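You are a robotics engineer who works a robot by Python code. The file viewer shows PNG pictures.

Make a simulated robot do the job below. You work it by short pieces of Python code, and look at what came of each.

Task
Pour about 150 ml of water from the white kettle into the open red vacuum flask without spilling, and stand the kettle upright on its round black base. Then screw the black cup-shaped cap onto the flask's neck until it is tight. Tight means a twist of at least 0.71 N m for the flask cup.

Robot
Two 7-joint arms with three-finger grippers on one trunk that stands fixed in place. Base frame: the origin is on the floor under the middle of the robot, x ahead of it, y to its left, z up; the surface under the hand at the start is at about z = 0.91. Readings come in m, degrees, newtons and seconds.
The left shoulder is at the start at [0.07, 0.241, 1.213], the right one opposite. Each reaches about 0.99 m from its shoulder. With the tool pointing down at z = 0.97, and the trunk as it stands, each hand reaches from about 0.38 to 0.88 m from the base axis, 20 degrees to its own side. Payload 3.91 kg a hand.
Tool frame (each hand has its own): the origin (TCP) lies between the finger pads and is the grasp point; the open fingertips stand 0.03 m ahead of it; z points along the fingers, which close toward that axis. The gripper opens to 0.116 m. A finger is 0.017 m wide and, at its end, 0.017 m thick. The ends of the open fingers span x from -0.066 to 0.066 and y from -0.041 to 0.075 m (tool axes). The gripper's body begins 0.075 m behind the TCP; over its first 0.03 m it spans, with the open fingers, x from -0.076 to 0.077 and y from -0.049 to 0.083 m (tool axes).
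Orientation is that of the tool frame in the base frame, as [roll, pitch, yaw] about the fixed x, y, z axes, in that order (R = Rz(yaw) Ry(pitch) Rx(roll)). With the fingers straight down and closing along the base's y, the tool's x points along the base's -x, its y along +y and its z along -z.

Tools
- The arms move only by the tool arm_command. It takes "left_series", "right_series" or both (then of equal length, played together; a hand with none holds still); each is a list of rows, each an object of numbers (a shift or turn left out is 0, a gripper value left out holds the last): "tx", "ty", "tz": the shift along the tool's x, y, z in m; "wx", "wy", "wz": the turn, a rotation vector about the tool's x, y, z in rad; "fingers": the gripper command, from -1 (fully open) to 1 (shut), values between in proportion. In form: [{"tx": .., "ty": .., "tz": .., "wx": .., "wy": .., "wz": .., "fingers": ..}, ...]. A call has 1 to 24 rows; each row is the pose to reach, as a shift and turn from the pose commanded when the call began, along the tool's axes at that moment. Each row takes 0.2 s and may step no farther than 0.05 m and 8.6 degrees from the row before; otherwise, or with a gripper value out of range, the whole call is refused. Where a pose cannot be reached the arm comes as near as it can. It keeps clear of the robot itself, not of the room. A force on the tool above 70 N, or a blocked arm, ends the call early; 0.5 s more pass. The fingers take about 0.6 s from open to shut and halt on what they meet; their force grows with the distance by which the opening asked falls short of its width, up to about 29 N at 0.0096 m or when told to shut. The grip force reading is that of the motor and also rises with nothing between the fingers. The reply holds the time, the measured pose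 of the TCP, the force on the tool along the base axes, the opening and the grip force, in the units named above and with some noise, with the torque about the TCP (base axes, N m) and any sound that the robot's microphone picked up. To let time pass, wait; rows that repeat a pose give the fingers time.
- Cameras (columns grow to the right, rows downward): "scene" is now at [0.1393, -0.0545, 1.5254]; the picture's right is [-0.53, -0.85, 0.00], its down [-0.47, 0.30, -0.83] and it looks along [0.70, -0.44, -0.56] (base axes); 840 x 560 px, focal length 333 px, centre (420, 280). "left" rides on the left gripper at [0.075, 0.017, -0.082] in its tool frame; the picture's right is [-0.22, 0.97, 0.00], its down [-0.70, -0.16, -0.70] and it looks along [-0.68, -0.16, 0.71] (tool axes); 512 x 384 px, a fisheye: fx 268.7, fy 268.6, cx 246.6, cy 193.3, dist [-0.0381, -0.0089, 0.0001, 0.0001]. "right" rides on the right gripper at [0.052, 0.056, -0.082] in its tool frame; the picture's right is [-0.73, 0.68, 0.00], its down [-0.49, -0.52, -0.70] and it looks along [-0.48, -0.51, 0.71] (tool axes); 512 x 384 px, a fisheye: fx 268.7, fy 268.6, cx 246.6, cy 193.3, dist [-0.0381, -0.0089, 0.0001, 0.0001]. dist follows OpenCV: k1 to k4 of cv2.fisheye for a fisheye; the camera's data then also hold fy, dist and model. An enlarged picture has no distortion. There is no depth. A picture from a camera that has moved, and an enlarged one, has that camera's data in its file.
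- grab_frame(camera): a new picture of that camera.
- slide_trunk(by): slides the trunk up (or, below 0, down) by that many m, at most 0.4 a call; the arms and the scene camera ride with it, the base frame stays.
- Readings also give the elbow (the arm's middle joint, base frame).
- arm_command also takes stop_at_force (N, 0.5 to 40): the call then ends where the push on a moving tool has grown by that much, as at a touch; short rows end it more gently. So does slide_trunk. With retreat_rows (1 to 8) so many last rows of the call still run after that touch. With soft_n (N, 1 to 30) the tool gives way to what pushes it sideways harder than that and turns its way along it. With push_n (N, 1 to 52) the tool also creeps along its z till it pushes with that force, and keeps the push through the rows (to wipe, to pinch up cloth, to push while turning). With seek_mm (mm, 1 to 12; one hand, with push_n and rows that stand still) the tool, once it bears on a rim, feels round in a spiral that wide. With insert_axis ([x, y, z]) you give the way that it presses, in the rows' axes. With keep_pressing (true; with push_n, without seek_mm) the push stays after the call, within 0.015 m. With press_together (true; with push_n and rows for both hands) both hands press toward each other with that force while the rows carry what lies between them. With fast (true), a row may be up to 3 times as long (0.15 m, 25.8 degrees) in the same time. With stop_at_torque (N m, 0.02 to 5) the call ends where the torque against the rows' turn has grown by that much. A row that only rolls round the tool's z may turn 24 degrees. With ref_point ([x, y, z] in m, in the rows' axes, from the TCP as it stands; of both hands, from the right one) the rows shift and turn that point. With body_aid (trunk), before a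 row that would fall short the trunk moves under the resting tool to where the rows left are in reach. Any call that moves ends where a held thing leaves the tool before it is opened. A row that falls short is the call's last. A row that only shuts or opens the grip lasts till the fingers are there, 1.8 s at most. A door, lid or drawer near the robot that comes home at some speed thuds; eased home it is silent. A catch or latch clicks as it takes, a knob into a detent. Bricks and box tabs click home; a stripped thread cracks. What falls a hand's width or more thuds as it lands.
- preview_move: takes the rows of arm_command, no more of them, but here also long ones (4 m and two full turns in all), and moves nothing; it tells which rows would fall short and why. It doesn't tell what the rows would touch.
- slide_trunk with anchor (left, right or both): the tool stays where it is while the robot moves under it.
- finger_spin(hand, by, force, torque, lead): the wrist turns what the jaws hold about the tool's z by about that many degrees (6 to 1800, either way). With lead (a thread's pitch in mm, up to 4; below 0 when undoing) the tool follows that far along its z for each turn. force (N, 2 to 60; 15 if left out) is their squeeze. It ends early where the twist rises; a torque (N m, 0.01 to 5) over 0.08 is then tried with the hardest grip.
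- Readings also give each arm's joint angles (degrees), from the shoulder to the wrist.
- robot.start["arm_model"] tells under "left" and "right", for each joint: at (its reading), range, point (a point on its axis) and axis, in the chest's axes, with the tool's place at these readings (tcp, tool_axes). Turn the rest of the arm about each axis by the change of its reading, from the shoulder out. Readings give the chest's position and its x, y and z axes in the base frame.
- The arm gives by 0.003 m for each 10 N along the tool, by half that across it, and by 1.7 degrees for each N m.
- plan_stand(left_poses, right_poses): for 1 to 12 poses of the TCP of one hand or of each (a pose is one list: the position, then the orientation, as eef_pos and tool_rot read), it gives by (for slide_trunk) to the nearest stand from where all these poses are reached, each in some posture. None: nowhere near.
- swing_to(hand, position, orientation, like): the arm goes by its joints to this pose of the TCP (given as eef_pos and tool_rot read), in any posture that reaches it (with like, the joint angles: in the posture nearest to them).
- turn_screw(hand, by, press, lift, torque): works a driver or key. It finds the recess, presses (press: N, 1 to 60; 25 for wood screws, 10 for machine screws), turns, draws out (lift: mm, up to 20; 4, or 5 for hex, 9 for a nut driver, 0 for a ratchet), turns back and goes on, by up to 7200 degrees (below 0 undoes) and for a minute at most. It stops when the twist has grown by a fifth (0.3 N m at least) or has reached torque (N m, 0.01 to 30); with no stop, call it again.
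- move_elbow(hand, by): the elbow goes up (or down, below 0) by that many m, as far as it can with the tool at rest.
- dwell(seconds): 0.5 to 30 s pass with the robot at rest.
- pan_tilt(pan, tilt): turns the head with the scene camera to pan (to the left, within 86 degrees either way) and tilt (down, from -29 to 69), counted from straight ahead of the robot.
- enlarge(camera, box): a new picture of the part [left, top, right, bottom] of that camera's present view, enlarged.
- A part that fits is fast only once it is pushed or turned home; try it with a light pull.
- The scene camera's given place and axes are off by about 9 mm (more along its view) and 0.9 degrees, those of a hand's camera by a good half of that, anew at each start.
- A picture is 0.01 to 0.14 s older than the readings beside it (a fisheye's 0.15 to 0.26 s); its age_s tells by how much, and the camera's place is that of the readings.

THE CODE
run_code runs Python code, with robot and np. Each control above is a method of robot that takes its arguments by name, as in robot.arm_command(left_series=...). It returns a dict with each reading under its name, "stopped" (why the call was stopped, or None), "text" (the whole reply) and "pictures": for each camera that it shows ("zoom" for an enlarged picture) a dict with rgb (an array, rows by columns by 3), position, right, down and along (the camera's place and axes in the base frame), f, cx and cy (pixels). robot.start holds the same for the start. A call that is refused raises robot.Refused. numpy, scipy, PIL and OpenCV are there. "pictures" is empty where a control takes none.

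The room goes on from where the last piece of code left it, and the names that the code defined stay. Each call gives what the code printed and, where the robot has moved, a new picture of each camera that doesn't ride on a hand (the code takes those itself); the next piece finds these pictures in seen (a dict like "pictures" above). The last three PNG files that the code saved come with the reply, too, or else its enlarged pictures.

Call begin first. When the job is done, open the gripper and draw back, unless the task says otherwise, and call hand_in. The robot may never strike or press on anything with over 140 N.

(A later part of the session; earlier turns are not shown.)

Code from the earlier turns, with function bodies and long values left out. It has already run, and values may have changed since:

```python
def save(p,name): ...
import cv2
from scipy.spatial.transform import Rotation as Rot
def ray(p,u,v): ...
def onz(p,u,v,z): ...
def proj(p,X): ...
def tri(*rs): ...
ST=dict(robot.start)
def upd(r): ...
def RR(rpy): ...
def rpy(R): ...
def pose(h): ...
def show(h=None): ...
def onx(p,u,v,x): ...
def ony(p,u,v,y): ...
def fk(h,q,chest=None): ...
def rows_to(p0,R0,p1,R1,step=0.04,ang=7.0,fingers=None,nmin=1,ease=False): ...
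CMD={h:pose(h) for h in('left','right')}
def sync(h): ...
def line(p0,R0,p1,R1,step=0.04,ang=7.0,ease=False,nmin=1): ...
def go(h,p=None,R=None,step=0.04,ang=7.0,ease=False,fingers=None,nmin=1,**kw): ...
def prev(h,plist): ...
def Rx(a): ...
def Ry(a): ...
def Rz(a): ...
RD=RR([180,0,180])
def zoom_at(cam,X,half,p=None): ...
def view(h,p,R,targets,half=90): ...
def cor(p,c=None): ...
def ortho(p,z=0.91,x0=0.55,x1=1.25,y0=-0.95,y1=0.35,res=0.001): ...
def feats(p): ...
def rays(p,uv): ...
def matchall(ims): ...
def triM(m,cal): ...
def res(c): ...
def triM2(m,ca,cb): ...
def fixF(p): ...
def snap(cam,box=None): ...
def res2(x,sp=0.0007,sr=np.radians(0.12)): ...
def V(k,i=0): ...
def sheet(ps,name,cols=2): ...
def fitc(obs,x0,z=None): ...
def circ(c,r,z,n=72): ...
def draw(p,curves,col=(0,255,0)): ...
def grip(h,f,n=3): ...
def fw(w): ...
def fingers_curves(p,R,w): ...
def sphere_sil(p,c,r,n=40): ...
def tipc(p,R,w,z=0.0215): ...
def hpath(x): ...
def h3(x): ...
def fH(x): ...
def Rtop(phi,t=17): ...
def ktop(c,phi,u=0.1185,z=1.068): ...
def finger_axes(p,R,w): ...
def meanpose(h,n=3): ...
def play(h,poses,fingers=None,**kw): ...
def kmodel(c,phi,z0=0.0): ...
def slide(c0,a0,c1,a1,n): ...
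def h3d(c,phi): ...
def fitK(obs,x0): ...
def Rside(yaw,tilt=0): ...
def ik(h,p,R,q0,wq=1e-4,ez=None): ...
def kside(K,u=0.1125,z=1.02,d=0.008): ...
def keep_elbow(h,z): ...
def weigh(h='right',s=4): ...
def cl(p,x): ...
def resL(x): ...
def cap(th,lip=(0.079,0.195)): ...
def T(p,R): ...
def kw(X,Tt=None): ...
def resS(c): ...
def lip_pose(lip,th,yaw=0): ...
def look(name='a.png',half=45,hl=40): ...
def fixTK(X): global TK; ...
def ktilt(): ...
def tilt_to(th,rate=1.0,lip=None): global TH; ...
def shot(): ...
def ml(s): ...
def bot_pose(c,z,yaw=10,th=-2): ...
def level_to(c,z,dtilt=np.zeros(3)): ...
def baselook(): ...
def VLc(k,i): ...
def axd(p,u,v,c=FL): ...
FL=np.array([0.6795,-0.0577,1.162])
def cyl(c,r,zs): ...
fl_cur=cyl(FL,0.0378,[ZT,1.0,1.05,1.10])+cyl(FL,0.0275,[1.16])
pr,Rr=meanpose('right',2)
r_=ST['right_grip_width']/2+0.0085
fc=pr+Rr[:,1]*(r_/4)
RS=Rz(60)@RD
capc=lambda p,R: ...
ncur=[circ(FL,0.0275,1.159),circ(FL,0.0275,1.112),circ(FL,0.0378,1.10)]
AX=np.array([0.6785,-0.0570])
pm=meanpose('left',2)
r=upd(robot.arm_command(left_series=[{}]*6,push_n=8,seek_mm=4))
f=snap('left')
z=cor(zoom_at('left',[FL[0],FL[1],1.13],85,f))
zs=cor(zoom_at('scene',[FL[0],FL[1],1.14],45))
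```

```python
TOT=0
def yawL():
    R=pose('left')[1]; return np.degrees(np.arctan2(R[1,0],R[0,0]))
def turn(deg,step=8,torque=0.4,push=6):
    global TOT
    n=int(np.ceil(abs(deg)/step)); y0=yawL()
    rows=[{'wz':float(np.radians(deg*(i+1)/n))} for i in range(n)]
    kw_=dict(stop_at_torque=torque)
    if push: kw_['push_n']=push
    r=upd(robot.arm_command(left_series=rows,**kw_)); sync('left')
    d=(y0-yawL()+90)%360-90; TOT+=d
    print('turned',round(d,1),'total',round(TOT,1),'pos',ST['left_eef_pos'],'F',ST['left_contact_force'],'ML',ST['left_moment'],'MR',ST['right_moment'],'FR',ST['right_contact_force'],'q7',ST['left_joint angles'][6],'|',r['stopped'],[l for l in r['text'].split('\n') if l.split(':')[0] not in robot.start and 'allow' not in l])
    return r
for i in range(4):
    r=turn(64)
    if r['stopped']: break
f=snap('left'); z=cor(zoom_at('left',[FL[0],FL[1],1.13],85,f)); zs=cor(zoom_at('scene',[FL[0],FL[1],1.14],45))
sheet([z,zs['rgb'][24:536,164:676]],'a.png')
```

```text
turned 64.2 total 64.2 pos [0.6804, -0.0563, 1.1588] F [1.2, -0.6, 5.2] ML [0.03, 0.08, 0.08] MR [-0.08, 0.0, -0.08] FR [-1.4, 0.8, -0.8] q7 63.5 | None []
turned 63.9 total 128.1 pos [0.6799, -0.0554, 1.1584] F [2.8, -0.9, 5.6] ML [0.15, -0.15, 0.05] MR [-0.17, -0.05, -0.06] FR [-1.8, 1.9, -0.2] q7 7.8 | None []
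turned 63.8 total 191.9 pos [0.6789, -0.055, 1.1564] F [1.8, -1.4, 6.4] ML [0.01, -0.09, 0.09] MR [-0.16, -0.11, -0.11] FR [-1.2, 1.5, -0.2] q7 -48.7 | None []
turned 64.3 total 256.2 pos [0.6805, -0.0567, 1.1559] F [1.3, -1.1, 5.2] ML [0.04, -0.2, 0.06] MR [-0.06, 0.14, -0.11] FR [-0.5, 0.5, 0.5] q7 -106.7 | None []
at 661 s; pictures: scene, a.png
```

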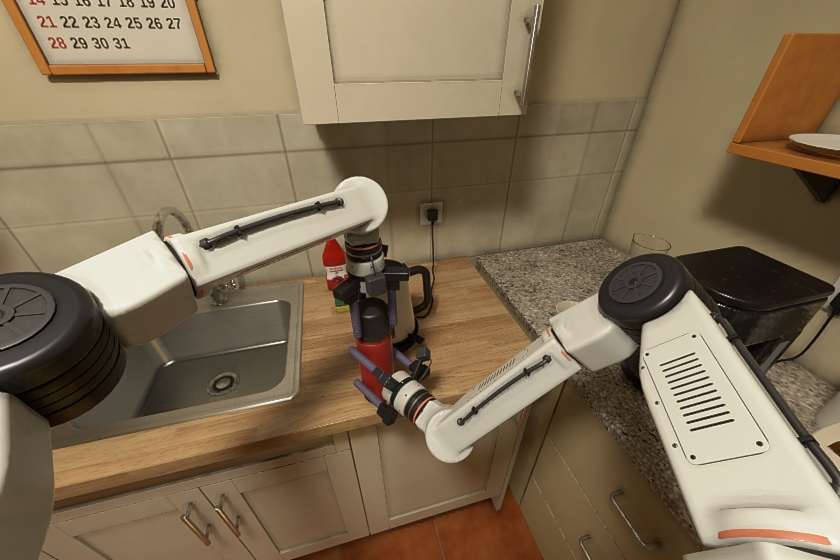

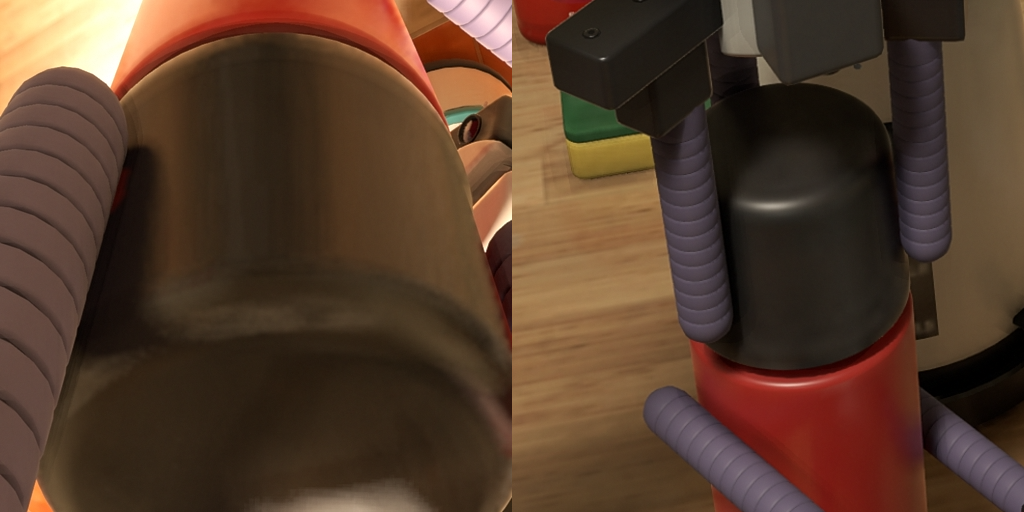

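```python
r=turn(56,step=5,torque=0.4)
print(weigh('left',1),ST['right_moment']); show('left')
```

```text
turned 55.7 total 311.9 pos [0.6788, -0.0568, 1.1559] F [1.3, 1.4, 5.9] ML [-0.09, -0.14, 0.1] MR [0.14, -0.11, -0.06] FR [-0.7, 0.8, 0.0] q7 -157.4 | None []
(array([1.12, 0.  , 5.49]), array([-0.02, -0.21,  0.12])) [0.02, 0.13, -0.04]
left t 664.4 pos [0.6787, -0.0568, 1.1559] rot [-180.0, -0.1, -71.7] F [1.2, 0.2, 5.1] M [-0.02, -0.21, 0.12] w 0.0711 gf 27.6 q [102.6, 6.8, 86.1, 63.6, -40.4, -113.9, -157.4] elb [0.4324, 0.2542, 1.3536] stop None
at 664 s; pictures: scene
```

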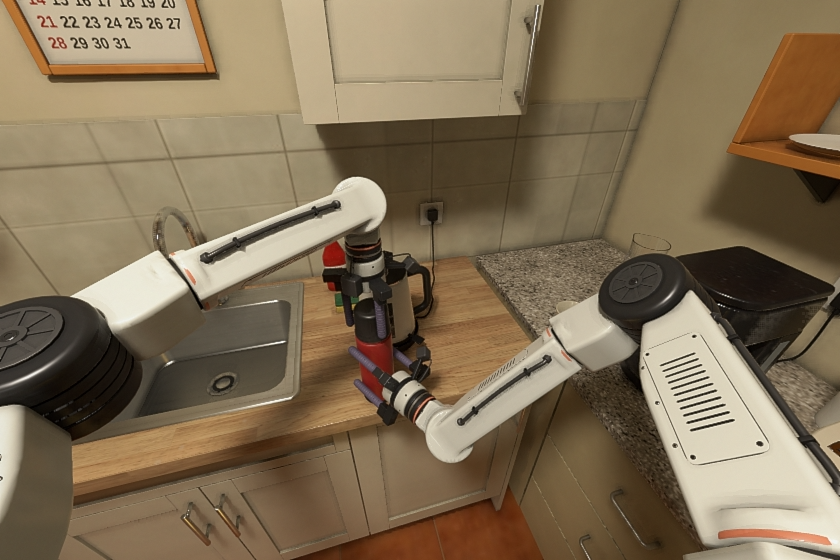

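```python
def regrip(back):
    grip('left',fw(0.092),3); pm=meanpose('left',2); CMD['left']=pm
    p=np.array([0.6793,-0.0563,pm[0][2]]); y=yawL()
    ps=[(p,Rz(y-180+back*(i+1)/20)@RD) for i in range(20)]
    go('left',p,Rz(y-180)@RD)
    ps=[(p,CMD['left'][1]@Rz(-back*(i+1)/20)) for i in range(20)]
    play('left',ps); pm=meanpose('left',2); print(pm[0],rpy(pm[1]))
    for w in (0.076,0.069,0.05): grip('left',fw(w),3)
    print(weigh('left',1)); show('left')
regrip(240)
for i in range(4):
    r=turn(56,step=5,torque=0.4)
    if r['stopped']: break
zs=cor(zoom_at('scene',[FL[0],FL[1],1.10],60)); save(zs,'a.png')
```

```text
[ 0.6808 -0.0542  1.1528] [-179.95   -0.4   168.15]
(array([ 0.63, -2.04, -0.04]), array([-0.05, -0.03,  0.04]))
left t 677.0 pos [0.6793, -0.0549, 1.1531] rot [-180.0, -0.5, 168.2] F [1.1, -2.3, 0.2] M [-0.05, -0.03, 0.04] w 0.0714 gf 28.7 q [130.1, -10.1, 32.5, 63.2, 4.5, -82.9, 47.9] elb [0.3651, 0.1585, 1.4859] stop None
turned 29.7 total 341.6 pos [0.6804, -0.056, 1.1526] F [0.1, 0.5, 0.8] ML [0.08, -0.11, -0.4] MR [0.04, 0.04, 0.39] FR [-0.8, 0.0, 0.3] q7 22.6 | stopped in row 8 (left hand): the torque grew by the amount asked; the commanded pose is now the measured one ['stopped in row 8 (left hand): the torque grew by the amount asked; the commanded pose is now the measured one']
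at 679 s; pictures: scene, a.png
```

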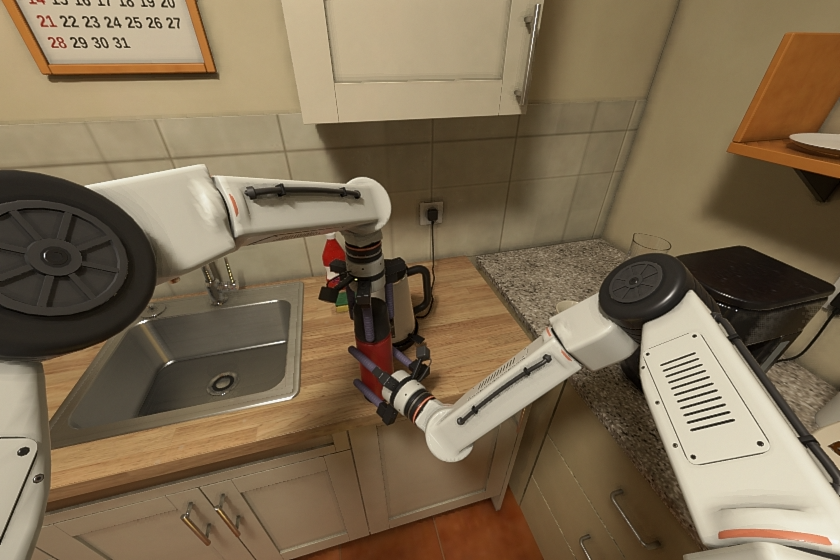

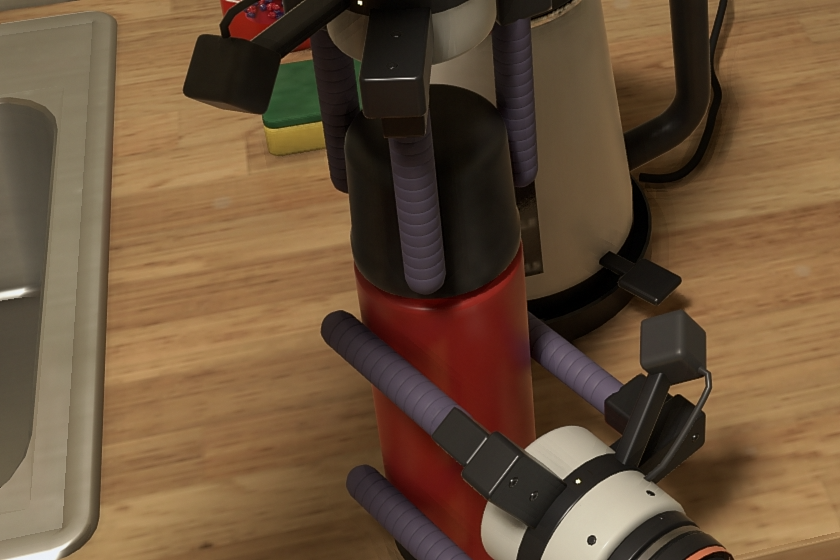

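```python
yb=yawL()
for i in range(30):
    r=upd(robot.arm_command(left_series=[{'wz':float(np.radians(0.5))},{'wz':float(np.radians(1.0))},{'wz':float(np.radians(1.0))},{'wz':float(np.radians(1.0))}]))
    ml_,mr_=ST['left_moment'][2],ST['right_moment'][2]
    print(i,round(yb-yawL(),1),'ML',ST['left_moment'],'MR',ST['right_moment'],'F',ST['left_contact_force'],'FR',ST['right_contact_force'],r['stopped'])
    if r['stopped'] or ml_>0.88: break
sync('left')
for i in range(3): upd(robot.dwell(seconds=0.5)); print(ST['left_moment'],ST['right_moment'],round(yb-yawL(),1))
```

```text
0 0.3 ML [0.01, -0.01, -0.28] MR [0.05, -0.06, 0.26] F [1.7, -0.9, -0.3] FR [-0.7, -0.4, -0.1] None
1 0.8 ML [-0.05, -0.01, 0.05] MR [-0.01, -0.02, -0.03] F [0.7, -0.2, -0.1] FR [-1.0, 0.4, 0.8] None
2 1.4 ML [-0.03, -0.02, 0.33] MR [0.01, -0.02, -0.33] F [0.5, -0.7, 0.7] FR [-1.1, 1.5, 0.4] None
3 2.0 ML [0.0, -0.03, 0.61] MR [0.03, -0.04, -0.54] F [0.8, -1.9, -0.9] FR [-1.5, 2.0, 0.6] None
4 3.3 ML [-0.04, -0.04, 0.63] MR [0.0, -0.06, -0.61] F [1.9, -2.1, 0.6] FR [-0.8, 2.5, 0.7] None
5 3.9 ML [-0.01, -0.07, 0.69] MR [0.03, -0.05, -0.7] F [0.1, -2.2, 2.4] FR [-1.2, 1.5, 0.8] None
6 4.8 ML [-0.05, -0.16, 0.78] MR [-0.12, 0.12, -0.77] F [0.9, -2.2, 0.9] FR [-1.7, 2.5, 0.9] None
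7 6.0 ML [0.0, -0.2, 0.81] MR [-0.03, 0.13, -0.8] F [0.0, -2.4, 1.0] FR [-1.9, 2.3, 1.8] None
8 6.6 ML [-0.04, 0.28, 0.79] MR [0.2, -0.46, -0.76] F [2.0, -0.4, 1.0] FR [-1.7, 1.5, 0.9] None
9 7.5 ML [0.06, 0.3, 0.93] MR [0.2, -0.39, -0.89] F [2.1, -1.4, 1.1] FR [-3.2, 1.2, 1.2] None
[-0.21, 0.01, 0.85] [0.11, -0.43, -0.87] 7.8
[-0.02, -0.47, 0.8] [-0.12, 0.44, -0.78] 7.8
[0.04, 0.39, 0.84] [0.19, -0.47, -0.79] 7.8
at 690 s; pictures: scene
```

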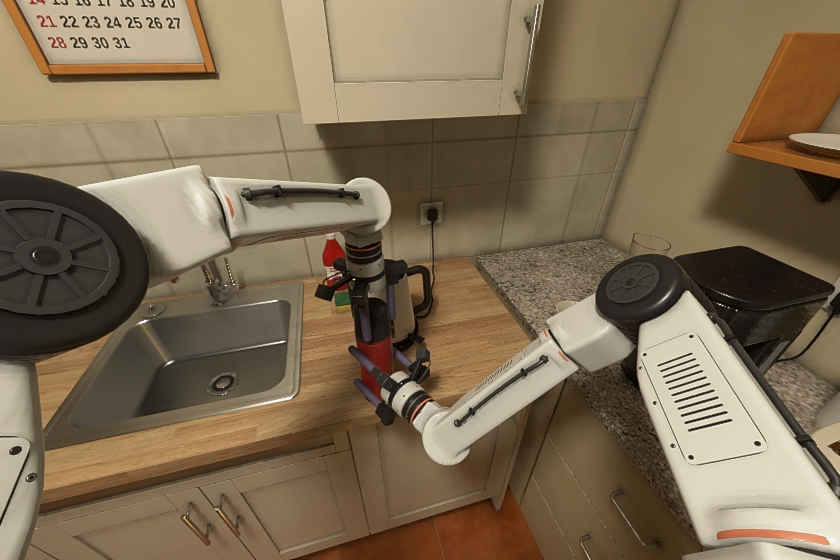

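```python
for i in range(5):
    r=upd(robot.arm_command(left_series=[{'wz':float(np.radians(0.5))},{'wz':float(np.radians(1.0))},{'wz':float(np.radians(1.0))},{'wz':float(np.radians(1.0))}]))
    ml_,mr_=ST['left_moment'][2],ST['right_moment'][2]
    print(i,round(yb-yawL(),1),'ML',ST['left_moment'],'MR',ST['right_moment'],'F',ST['left_contact_force'],'FR',ST['right_contact_force'],r['stopped'],[l for l in r['text'].split('\n') if l.split(':')[0] not in robot.start and 'allow' not in l and 'mean' not in l])
    if r['stopped'] or (ml_-mr_)/2>0.98: break
for i in range(3): upd(robot.dwell(seconds=0.5)); print(ST['left_moment'],ST['right_moment'],round(yb-yawL(),1))
sync('left'); show()
```

```text
0 8.4 ML [-0.19, -0.35, 0.86] MR [-0.08, 0.02, -0.84] F [1.9, -2.7, 0.0] FR [-1.0, 3.2, 0.3] None []
1 9.7 ML [-0.12, -0.33, 0.87] MR [-0.16, 0.26, -0.89] F [1.4, -1.6, 1.3] FR [-1.6, 1.6, 0.2] None []
2 10.5 ML [0.04, -0.31, 1.02] MR [-0.09, 0.36, -0.96] F [0.6, -2.0, -0.3] FR [-1.9, 1.9, 2.1] None []
[-0.04, 0.26, 0.95] [0.18, -0.38, -0.87] 10.6
[-0.03, 0.25, 0.95] [0.18, -0.42, -0.83] 10.7
[-0.08, 0.26, 0.87] [0.19, -0.41, -0.87] 10.8
left t 694.0 pos [0.6809, -0.0568, 1.1522] rot [-180.0, -0.4, 127.7] F [1.0, -0.6, -0.4] M [-0.08, 0.26, 0.87] w 0.0714 gf 28.6 q [127.1, -6.3, 40.0, 63.0, -4.4, -85.4, 13.2] elb [0.3782, 0.1798, 1.4768] stop None
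right t 694.0 pos [0.6695, -0.0443, 1.0198] rot [-119.7, -89.4, -32.2] F [-3.3, 0.6, 1.8] M [0.19, -0.41, -0.87] w 0.1041 gf 27.5 q [101.6, 28.6, 36.6, 112.1, -59.7, 79.3, 121.4] elb [0.4045, -0.4013, 1.3157] stop None
at 694 s; pictures: scene
```

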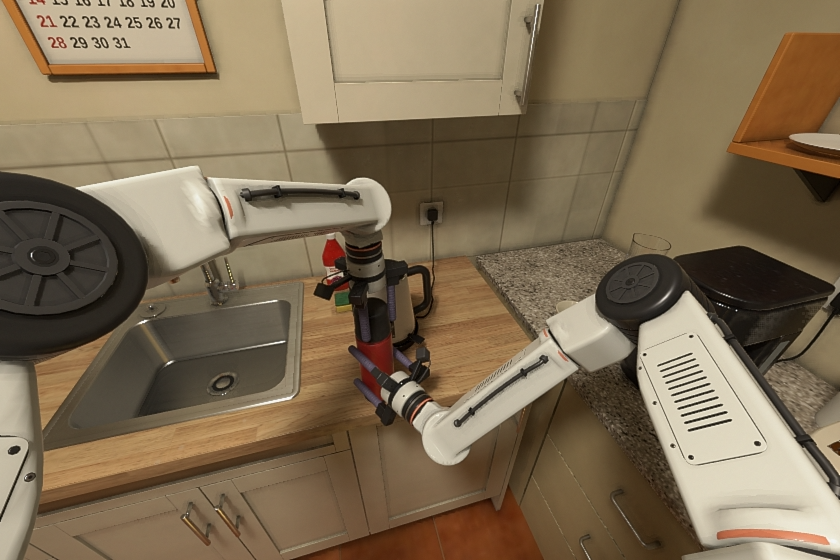

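```python
for i in range(3):
    r=upd(robot.arm_command(left_series=[{'wz':float(np.radians(0.5))},{'wz':float(np.radians(1.0))},{'wz':float(np.radians(1.0))},{'wz':float(np.radians(1.0))}]))
    ml_,mr_=ST['left_moment'][2],ST['right_moment'][2]
    print(i,round(yb-yawL(),1),'ML',ST['left_moment'],'MR',ST['right_moment'],r['stopped'],[l for l in r['text'].split('\n') if l.split(':')[0] not in robot.start and 'allow' not in l and 'mean' not in l])
    if r['stopped'] or (ml_-mr_)/2>1.05: break
for i in range(3): upd(robot.dwell(seconds=0.5)); print(ST['left_moment'],ST['right_moment'],round(yb-yawL(),1))
for w in (0.066,0.072,0.095): grip('left',fw(w),3); print(w,ST['left_grip_width'],ST['left_moment'],ST['right_moment'])
CMD['left']=meanpose('left',2); p,R=CMD['left']
go('left',p+[0,0,0.10],R,step=0.012); show('left'); print(weigh('right',1))
zs=cor(zoom_at('scene',[FL[0],FL[1],1.10],60)); save(zs,'a.png')
```

```text
0 11.4 ML [0.08, -0.34, 0.98] MR [-0.11, 0.34, -0.9] None []
1 12.5 ML [0.05, 0.27, 0.92] MR [0.17, -0.24, -0.91] None []
2 13.6 ML [-0.18, 0.04, 0.88] MR [0.01, -0.22, -0.88] None []
[-0.17, -0.23, 0.91] [-0.09, 0.05, -0.88] 13.6
[-0.1, -0.26, 0.84] [0.0, 0.28, -0.76] 13.6
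[-0.03, 0.08, 0.8] [0.0, 0.14, -0.7] 13.6
0.066 0.0717 [-0.06, -0.03, 0.87] [-0.01, 0.16, -0.81]
0.072 0.0732 [0.0, -0.03, 0.01] [0.08, -0.05, 0.04]
0.095 0.0952 [0.03, -0.01, 0.02] [0.05, -0.08, 0.01]
left t 704.4 pos [0.6799, -0.0548, 1.2513] rot [-179.8, -0.5, 123.1] F [0.5, -0.2, 0.0] M [0.03, -0.01, 0.0] w 0.0952 gf 0.0 q [130.8, -6.2, 43.8, 54.9, 2.7, -100.9, 13.3] elb [0.3628, 0.1787, 1.4969] stop None
(array([-0.69,  0.2 , -0.02]), array([ 0.06, -0.09, -0.01]))
at 705 s; pictures: scene, a.png
```

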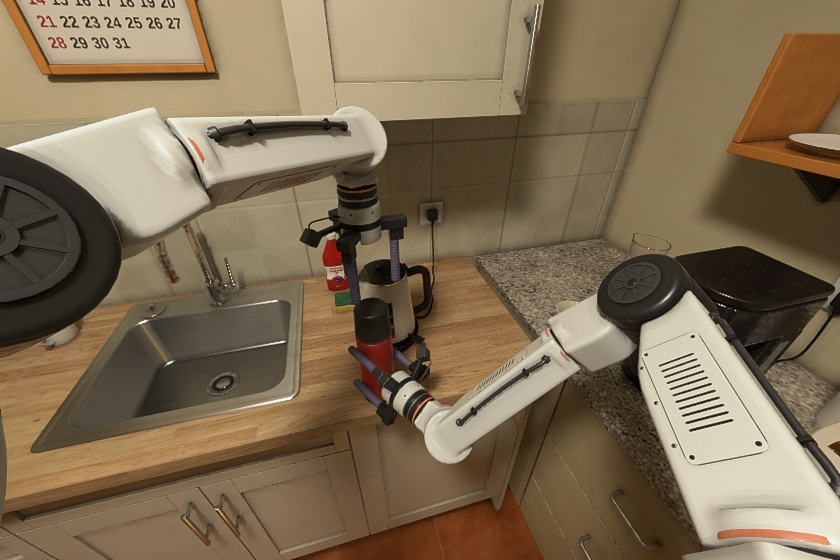

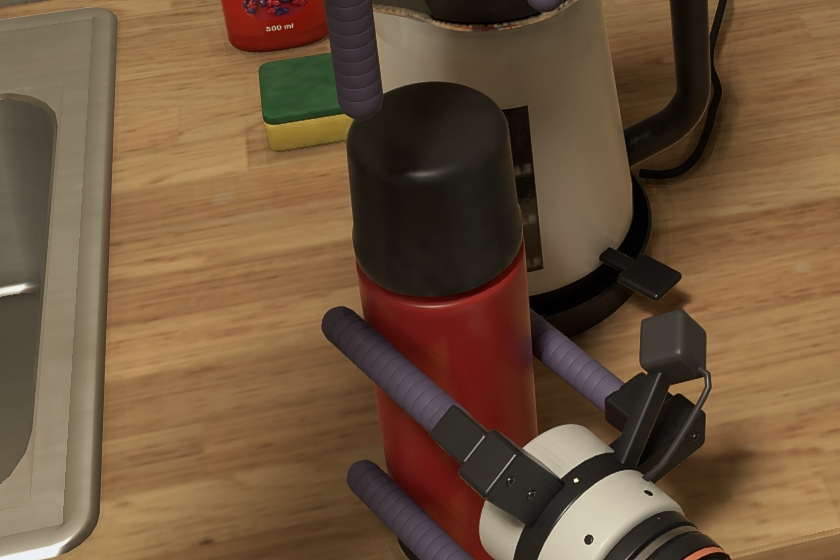

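```python
CMD['left']=meanpose('left',2); RV=Rz(-10)@RD
go('left',[0.6798,-0.0562,1.22],RV,step=0.01,ang=6); CMD['left']=meanpose('left',2)
go('left',[0.6798,-0.0562,1.152],RV,step=0.005,stop_at_force=4); pm=meanpose('left',2); print(pm[0])
for w in (0.076,0.069,0.0): grip('left',fw(w),3)
print(weigh('left',1),ST['left_grip_width']); yb=yawL(); Rr0=pose('right')[1]
for i in range(8):
    r=upd(robot.arm_command(left_series=[{'wz':float(np.radians(0.4))}]+[{'wz':float(np.radians(0.8))}]*3))
    ml_,mr_=ST['left_moment'][2],ST['right_moment'][2]
    dr=-np.degrees(Rot.from_matrix(pose('right')[1]@Rr0.T).as_rotvec()[2])
    print(i,'left turned',round(yb-yawL(),1),'right turned',round(dr,1),'ML',ST['left_moment'],'MR',ST['right_moment'],r['stopped'],[l for l in r['text'].split('\n') if l.split(':')[0] not in robot.start and 'allow' not in l and 'mean' not in l])
    if r['stopped'] or (ml_-mr_)/2>1.0: break
for w in (0.066,0.072,0.095): grip('left',fw(w),3); print(w,ST['left_grip_width'],ST['left_moment'],ST['right_moment'])
CMD['left']=meanpose('left',2); p,R=CMD['left']
go('left',p+[0,0,0.10],R,step=0.012); show('left')
```

```text
[ 0.6777 -0.0557  1.1525]
(array([2.59, 0.06, 0.14]), array([-0.04, -0.07, -0.21])) 0.0731
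0 left turned 0.8 right turned 0.2 ML [-0.08, -0.02, -0.14] MR [0.05, -0.16, 0.1] None []
1 left turned 1.6 right turned 0.4 ML [-0.08, 0.0, -0.08] MR [0.1, -0.12, 0.01] None []
2 left turned 2.0 right turned 0.4 ML [-0.03, -0.11, 0.08] MR [0.11, -0.25, -0.14] None []
3 left turned 2.4 right turned 0.8 ML [0.01, 0.0, 0.25] MR [0.05, -0.12, -0.31] None []
4 left turned 2.6 right turned 1.1 ML [-0.05, -0.03, 0.44] MR [0.0, -0.19, -0.49] None []
5 left turned 3.3 right turned 1.4 ML [0.01, -0.01, 0.7] MR [-0.03, -0.13, -0.66] None []
6 left turned 3.8 right turned 1.7 ML [0.01, 0.03, 0.78] MR [0.0, -0.2, -0.71] None []
7 left turned 4.6 right turned 1.5 ML [0.02, -0.06, 0.68] MR [0.02, -0.13, -0.66] None []
0.066 0.0716 [0.01, -0.02, 0.67] [0.05, -0.11, -0.62]
0.072 0.0729 [-0.04, 0.0, 0.0] [0.0, -0.08, -0.01]
0.095 0.0946 [-0.02, 0.0, 0.03] [0.04, -0.04, 0.01]
left t 731.0 pos [0.6791, -0.0577, 1.2526] rot [179.9, 0.3, 163.5] F [-0.1, 0.0, 0.0] M [0.03, -0.01, -0.03] w 0.0946 gf 0.1 q [134.6, -9.7, 35.4, 55.9, 10.6, -97.0, 48.1] elb [0.3469, 0.161, 1.5075] stop None
at 731 s; pictures: scene
```

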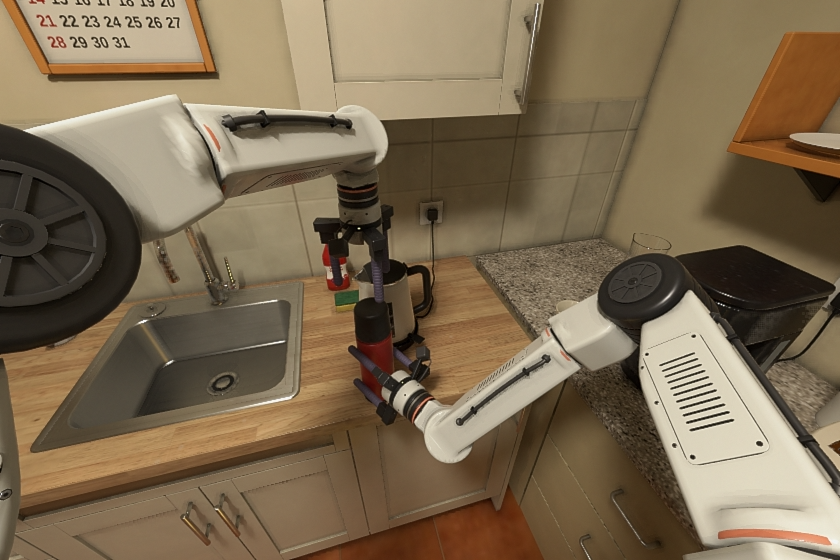

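```python
CMD['left']=meanpose('left',2); AX=np.array([0.6797,-0.0562])
go('left',[*AX,1.17],RV,step=0.01); CMD['left']=meanpose('left',2)
go('left',[*AX,1.152],RV,step=0.005,stop_at_force=4)
for k in range(2):
    pm=meanpose('left',2); print(pm[0])
    if np.linalg.norm(pm[0][:2]-AX)<0.0007: break
    CMD['left']=pm; go('left',[*AX,1.152],RV)
for w in (0.076,0.069,0.0,0.069,0.0): grip('left',fw(w),3); print(w,ST['left_grip_width'],ST['left_gripper_force'],ST['left_moment'])
print(weigh('left',1),ST['left_grip_width'],ST['right_grip_width'],ST['right_gripper_force']); yb=yawL(); Rr0=pose('right')[1]
def closeups(): return snap('left',[190,70,330,210]),snap('right',[200,60,380,240])
c0=closeups(); HIST=[]
for i in range(9):
    r=upd(robot.arm_command(left_series=[{'wz':float(np.radians(0.4))}]+[{'wz':float(np.radians(0.8))}]*3))
    ml_,mr_=ST['left_moment'][2],ST['right_moment'][2]
    dr=-np.degrees(Rot.from_matrix(pose('right')[1]@Rr0.T).as_rotvec()[2])
    print(i,'left turned',round(yb-yawL(),1),'right turned',round(dr,1),'ML',ST['left_moment'],'MR',ST['right_moment'],r['stopped'],[l for l in r['text'].split('\n') if l.split(':')[0] not in robot.start and 'allow' not in l and 'mean' not in l])
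    HIST.append(closeups())
    if r['stopped'] or (ml_-mr_)/2>1.0: break
c1=HIST[-1]
def enh(p):
    g=cv2.cvtColor(np.asarray(p['rgb']).astype('uint8'),cv2.COLOR_RGB2GRAY).astype('f4')
    h=cv2.GaussianBlur(g,(0,0),2)-cv2.GaussianBlur(g,(0,0),14); return np.repeat(np.clip(128+h*25,0,255).astype('uint8')[...,None],3,2)
sheet([enh(c0[0]),enh(c1[0]),enh(c0[1]),enh(c1[1])],'a.png')
```

```text
[ 0.6796 -0.0546  1.1505]
[ 0.6784 -0.0572  1.1511]
0.076 0.0755 0.6 [-0.01, 0.01, 0.0]
0.069 0.0718 8.8 [-0.07, 0.01, 0.02]
0.0 0.0719 27.4 [-0.03, -0.01, 0.02]
0.069 0.0718 9.8 [-0.04, 0.01, -0.02]
0.0 0.0716 27.5 [-0.06, -0.03, -0.01]
(array([-2.75,  0.  ,  2.9 ]), array([-0.01,  0.  , -0.02])) 0.0716 0.1037 27.2
0 left turned 0.1 right turned 0.0 ML [-0.01, -0.01, 0.15] MR [0.06, 0.07, -0.08] None []
1 left turned 0.6 right turned 0.5 ML [-0.03, -0.07, 0.48] MR [0.04, 0.21, -0.43] None []
2 left turned 1.0 right turned 0.9 ML [-0.13, -0.08, 0.65] MR [-0.03, 0.17, -0.62] None []
3 left turned 1.5 right turned 1.1 ML [-0.04, -0.02, 0.82] MR [-0.04, 0.1, -0.73] None []
4 left turned 2.3 right turned 1.1 ML [-0.22, 0.1, 0.78] MR [0.13, 0.02, -0.69] None []
5 left turned 3.4 right turned 0.9 ML [-0.24, 0.15, 0.73] MR [0.09, 0.0, -0.64] None []
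6 left turned 4.3 right turned 0.9 ML [-0.13, 0.23, 0.63] MR [0.17, -0.04, -0.54] None []
7 left turned 4.9 right turned 0.7 ML [-0.23, 0.28, 0.65] MR [0.06, 0.0, -0.57] None []
8 left turned 6.2 right turned 0.8 ML [-0.1, 0.37, 0.48] MR [0.18, -0.01, -0.38] None []
at 754 s; pictures: scene, a.png
```

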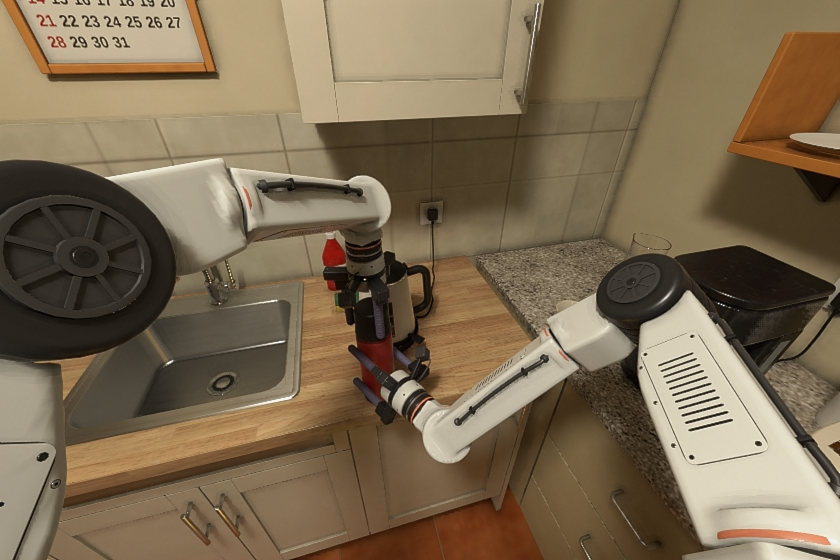

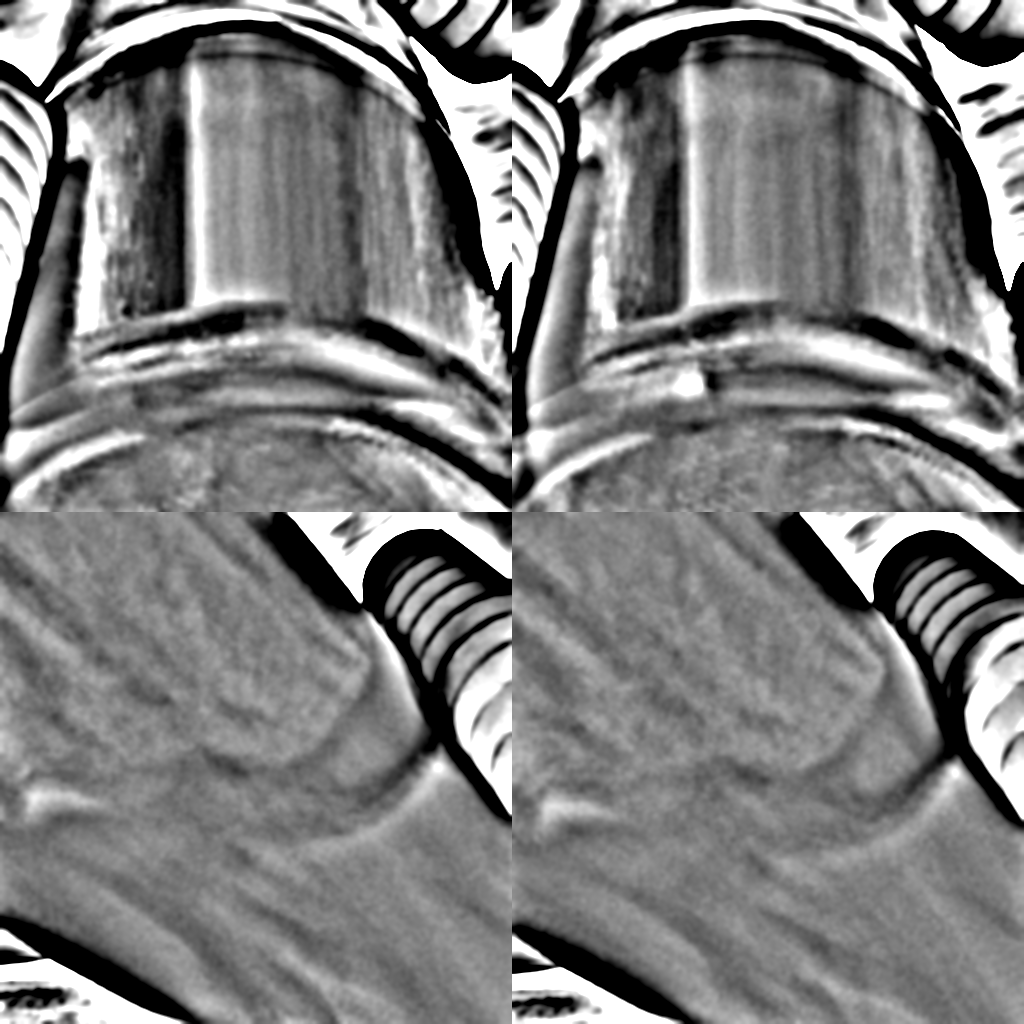

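```python
print(r['text'])
# track the faint marks on the cap's top and on the flask between the close-ups
def hp(p,s1=1.5,s2=10):
    g=cv2.cvtColor(np.asarray(p['rgb']).astype('uint8'),cv2.COLOR_RGB2GRAY).astype('f4'); return cv2.GaussianBlur(g,(0,0),s1)-cv2.GaussianBlur(g,(0,0),s2)
def shift(a,b,box,m=25):
    x0,y0,x1,y1=box; t=a[y0:y1,x0:x1]; s=b[max(0,y0-m):y1+m,max(0,x0-m):x1+m]
    c=cv2.matchTemplate(s,t,cv2.TM_CCOEFF_NORMED); _,v,_,l=cv2.minMaxLoc(c); return (l[0]-min(m,x0),l[1]-min(m,y0),round(v,2))
a0,b0=hp(c0[0]),hp(c0[1])
for h in HIST:
    a,b=hp(h[0]),hp(h[1])
    print('cap side',shift(a0,a,(215,80,340,280)),'cap top',shift(a0,a,(130,450,380,505),15),'flask',shift(b0,b,(60,30,260,190)),shift(b0,b,(150,370,330,470)))
```

```text
time_s: 754.0
left_eef_pos: [0.6807, -0.0567, 1.1539]
left_tool_rot: [-179.8, -0.4, 163.9]
left_contact_force: [-4.6, -1.0, 0.1]
left_mean force: [-3.69, -1.26, -0.17]
left_moment: [-0.1, 0.37, 0.48]
left_grip_width: 0.0713
left_gripper_force: 27.7
left_joint angles: [130.3, -10.6, 32.1, 62.7, 5.3, -83.2, 43.4]
left_elbow: [0.3624, 0.1536, 1.4864]
right_eef_pos: [0.6731, -0.0434, 1.0202]
right_tool_rot: [-97.4, -89.2, -54.0]
right_contact_force: [3.8, 3.1, 0.7]
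right_mean force: [4.09, 2.26, 1.46]
right_moment: [0.18, -0.01, -0.38]
right_grip_width: 0.1033
right_gripper_force: 25.7
right_joint angles: [101.8, 28.7, 36.6, 111.8, -60.3, 78.5, 122.5]
right_elbow: [0.4058, -0.4027, 1.3164]
left joints allow a turn about the tool's z of: [280.0, -50.0]
trunk travel left (down, up): [-0.812, 0.028]
chest position: [0.0049, -0.0014, 1.2725]
chest axes: [[1.0, 0.0001, -0.0046], [-0.0001, 1.0, 0.001], [0.0046, -0.001, 1.0]]
head pan, tilt: [-15.0, 33.0]
cap side (-1, 0, 0.78) cap top (0, 0, 0.86) flask (0, -1, 0.79) (0, 0, 0.87)
cap side (-2, 1, 0.76) cap top (0, 0, 0.82) flask (1, -1, 0.75) (0, -1, 0.87)
cap side (-4, -1, 0.78) cap top (0, 0, 0.64) flask (3, -1, 0.77) (0, 0, 0.84)
cap side (-5, 1, 0.75) cap top (0, 1, 0.62) flask (4, 0, 0.75) (1, 1, 0.82)
cap side (-7, 0, 0.68) cap top (-1, 1, 0.54) flask (4, 0, 0.78) (1, 1, 0.82)
cap side (-11, 3, 0.7) cap top (-2, 0, 0.42) flask (5, 3, 0.74) (2, 5, 0.82)
cap side (-14, 5, 0.58) cap top (-3, -3, 0.34) flask (7, 6, 0.73) (6, 10, 0.82)
cap side (-16, 5, 0.58) cap top (-4, -1, 0.36) flask (6, 6, 0.78) (4, 9, 0.82)
cap side (-17, 8, 0.58) cap top (-6, -2, 0.34) flask (6, 6, 0.78) (6, 11, 0.79)
at 754 s; pictures: none, as the robot has not moved
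```

```python
for i in range(14):
    r=upd(robot.arm_command(left_series=[{'wz':float(np.radians(0.6))}]+[{'wz':float(np.radians(1.2))}]*3))
    ml_,mr_=ST['left_moment'][2],ST['right_moment'][2]
    print(i,'left turned',round(yb-yawL(),1),'ML',ml_,'MR',mr_,'wL',ST['left_grip_width'],'wR',ST['right_grip_width'],'F',ST['left_mean force'],'pL',ST['left_eef_pos'],'pR',ST['right_eef_pos'],r['stopped'],[l for l in r['text'].split('\n') if l.split(':')[0] not in robot.start and 'allow' not in l and 'mean' not in l])
    if r['stopped'] or (ml_-mr_)/2>0.92 or np.linalg.norm(ST['left_mean force'])>15: break
```

```text
0 left turned 7.3 ML 0.43 MR -0.28 wL 0.0713 wR 0.1029 F [-3.03, -1.42, -0.09] pL [0.6803, -0.0564, 1.1539] pR [0.6728, -0.0434, 1.0201] None []
1 left turned 9.1 ML 0.31 MR -0.21 wL 0.0713 wR 0.102 F [-2.98, -1.34, 0.21] pL [0.6805, -0.0563, 1.1539] pR [0.6727, -0.0434, 1.0201] None []
2 left turned 9.8 ML 0.45 MR -0.34 wL 0.0713 wR 0.102 F [-3.56, -1.7, -0.05] pL [0.6804, -0.0565, 1.1539] pR [0.6728, -0.0437, 1.0201] None []
3 left turned 10.5 ML 0.63 MR -0.58 wL 0.0713 wR 0.1013 F [-4.2, -1.73, 0.54] pL [0.6807, -0.0566, 1.154] pR [0.6727, -0.0439, 1.0202] None []
4 left turned 11.2 ML 0.96 MR -0.89 wL 0.0713 wR 0.1013 F [-3.57, -1.5, 0.0] pL [0.6808, -0.0566, 1.154] pR [0.6729, -0.0439, 1.0202] None []
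at 759 s; pictures: scene
```

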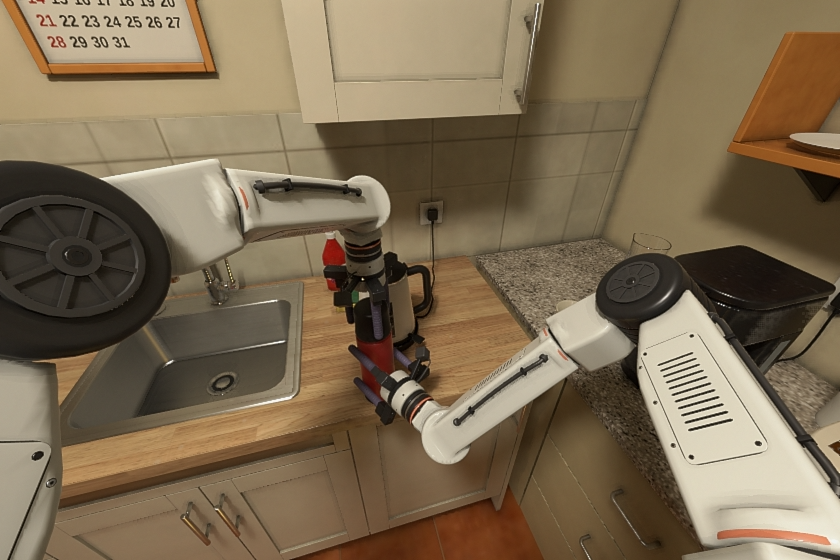

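```python
r=upd(robot.arm_command(left_series=[{'wz':float(np.radians(0.3))}]+[{'wz':float(np.radians(0.6))}]*3))
print(round(yb-yawL(),1),ST['left_moment'],ST['right_moment'],[l for l in r['text'].split('\n') if l.split(':')[0] not in robot.start and 'allow' not in l and 'mean' not in l])
for i in range(2): upd(robot.dwell(seconds=0.5)); print(ST['left_moment'],ST['right_moment'])
for w in (0.066,0.070,0.074,0.095): grip('left',fw(w),3); print(w,ST['left_grip_width'],ST['left_moment'],ST['right_moment'])
CMD['left']=meanpose('left',2); p,R=CMD['left']
go('left',p+[0,0,0.11],R,step=0.012); grip('left',-1); go('left',[0.62,0.14,1.32],RD,step=0.025,ang=5); show('left')
print(weigh('right',1))
for w in (0.096,0.101,0.106,0.116): grip('right',fw(w),3); print(w,ST['right_grip_width'],ST['right_contact_force'],ST['right_moment'])
print(weigh('right',1))
f=snap('right'); sheet([draw(cor(f),fl_cur)],'a.png',1); save(snap('scene',[310,270,470,430]),'b.png')
```

```text
11.6 [-0.24, 0.34, 1.05] [0.08, -0.08, -0.98] []
[-0.29, 0.22, 1.01] [0.14, 0.17, -0.91]
[-0.32, 0.21, 0.96] [0.1, -0.04, -0.92]
0.066 0.0716 [-0.22, 0.26, 0.73] [0.04, 0.02, -0.7]
0.07 0.0719 [-0.19, 0.2, 0.31] [0.03, -0.05, -0.3]
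0.074 0.0744 [0.03, 0.11, 0.01] [0.08, 0.08, 0.04]
0.095 0.0953 [0.0, 0.02, 0.02] [0.0, 0.0, -0.04]
left t 771.9 pos [0.6202, 0.1393, 1.3195] rot [-179.9, 0.3, -179.9] F [-0.9, -0.1, 0.5] M [0.02, -0.01, 0.02] w 0.1161 gf 0.1 q [154.6, 9.7, 25.7, 82.1, 8.7, -93.6, 52.3] elb [0.2551, 0.291, 1.5929] stop None
(array([-0.72,  0.68, -0.2 ]), array([ 0.13, -0.08,  0.01]))
0.096 0.1013 [-2.3, 0.4, -0.1] [0.03, -0.08, -0.02]
0.101 0.1021 [-1.5, 0.8, 0.1] [0.18, -0.09, 0.05]
0.106 0.1061 [0.9, -0.3, -0.3] [-0.04, 0.01, -0.02]
0.116 0.116 [-0.6, 0.5, -0.4] [0.02, 0.03, 0.01]
(array([0.37, 0.1 , 0.4 ]), array([0.03, 0.01, 0.01]))
at 777 s; pictures: scene, a.png, b.png
```

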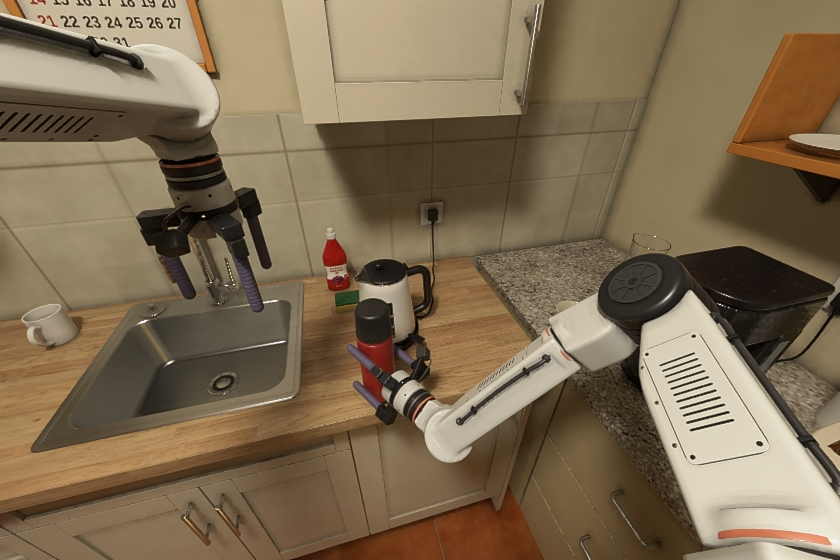

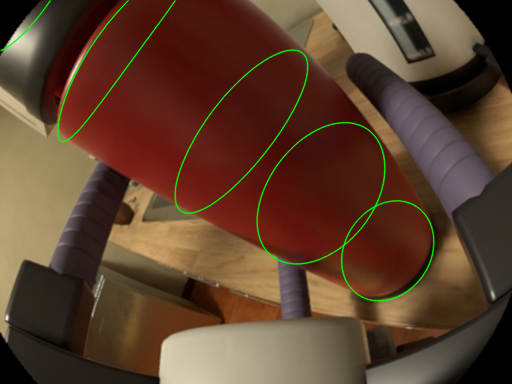

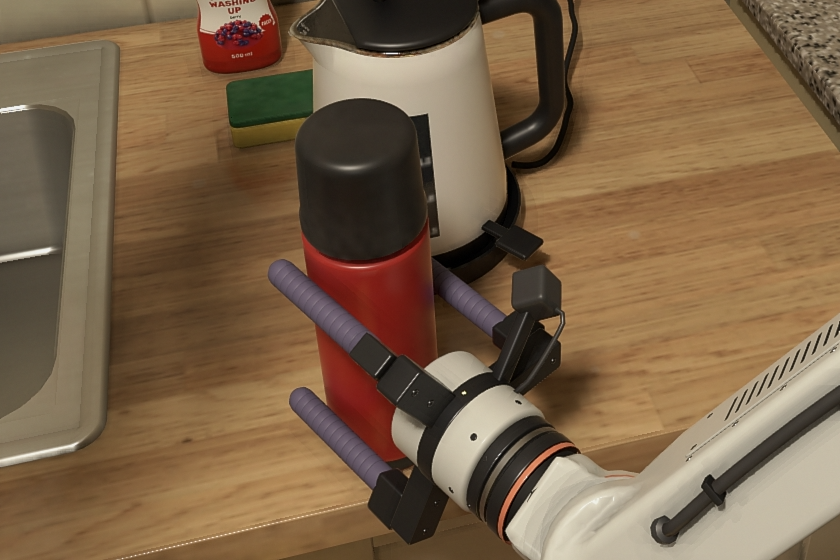

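```python
CMD['right']=meanpose('right',2); p,R=CMD['right']
r=go('right',p-R[:,2]*0.055,R,step=0.004,stop_at_force=3)
if not r['stopped']:
    go('right',p-R[:,2]*0.10,R,step=0.01)
    go('right',[0.59,-0.22,1.07],Rside(18),step=0.015,ang=3); go('right',[0.62,-0.33,1.16],Rside(0),step=0.015,ang=3)
upd(robot.dwell(seconds=2)); show()
a=snap('scene',[310,240,480,420]); save(a,'a.png')
f=snap('left'); z=zoom_at('left',[0.76,-0.08,1.0],85,f)
fr=snap('right'); sheet([z,f],'b.png')
upd(robot.pan_tilt(pan=-32,tilt=33.6))
```

```text
left t 789.7 pos [0.6199, 0.1397, 1.3201] rot [-179.9, 0.3, -179.9] F [0.3, 0.1, -0.7] M [-0.02, -0.01, -0.02] w 0.1161 gf 0.0 q [154.5, 9.7, 25.6, 81.8, 8.9, -93.9, 52.3] elb [0.2544, 0.2921, 1.5926] stop None
right t 789.7 pos [0.6201, -0.3308, 1.1607] rot [26.0, -89.7, 154.0] F [0.0, -0.2, 0.2] M [-0.02, -0.01, 0.01] w 0.116 gf 0.0 q [145.9, 65.5, 7.5, 135.1, -47.7, 74.0, 109.1] elb [0.1842, -0.5765, 1.3868] stop None
at 791 s; pictures: scene, a.png, b.png
```

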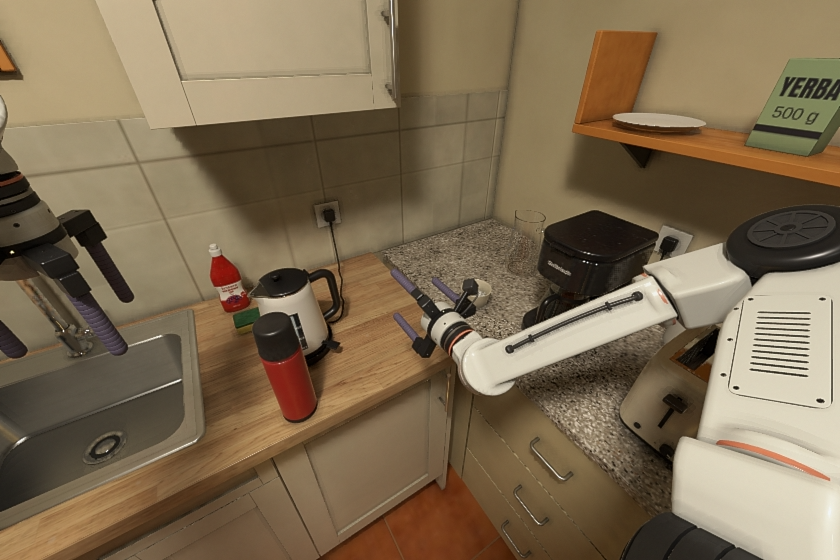

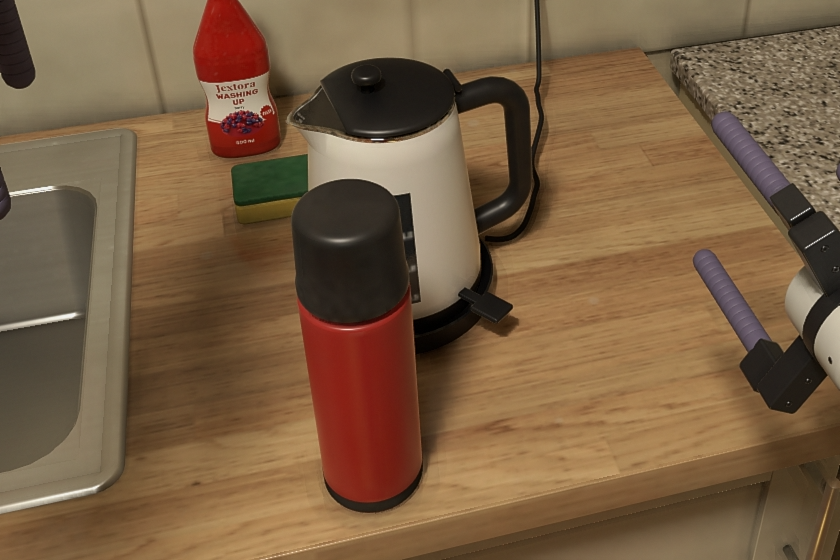

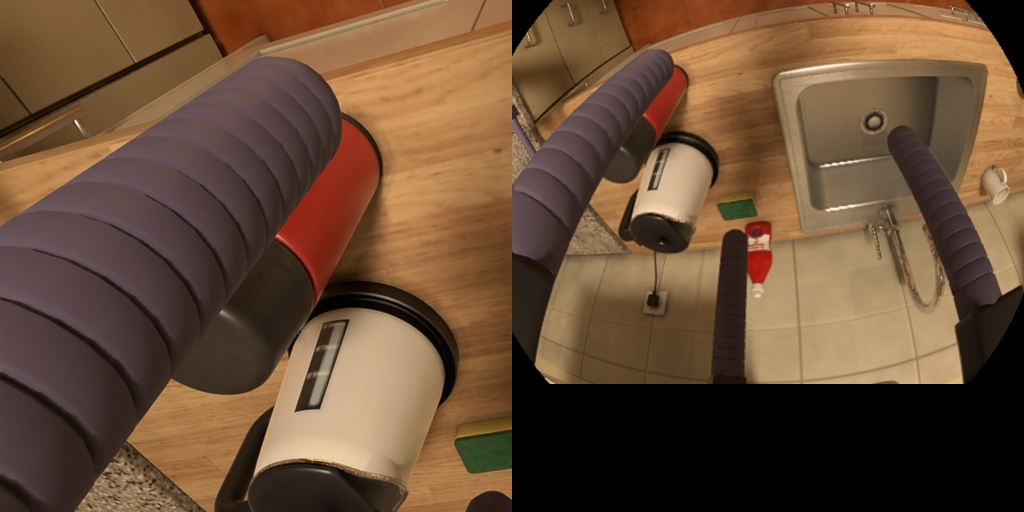

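Request:
hand_in()

```text
Handed in.
```

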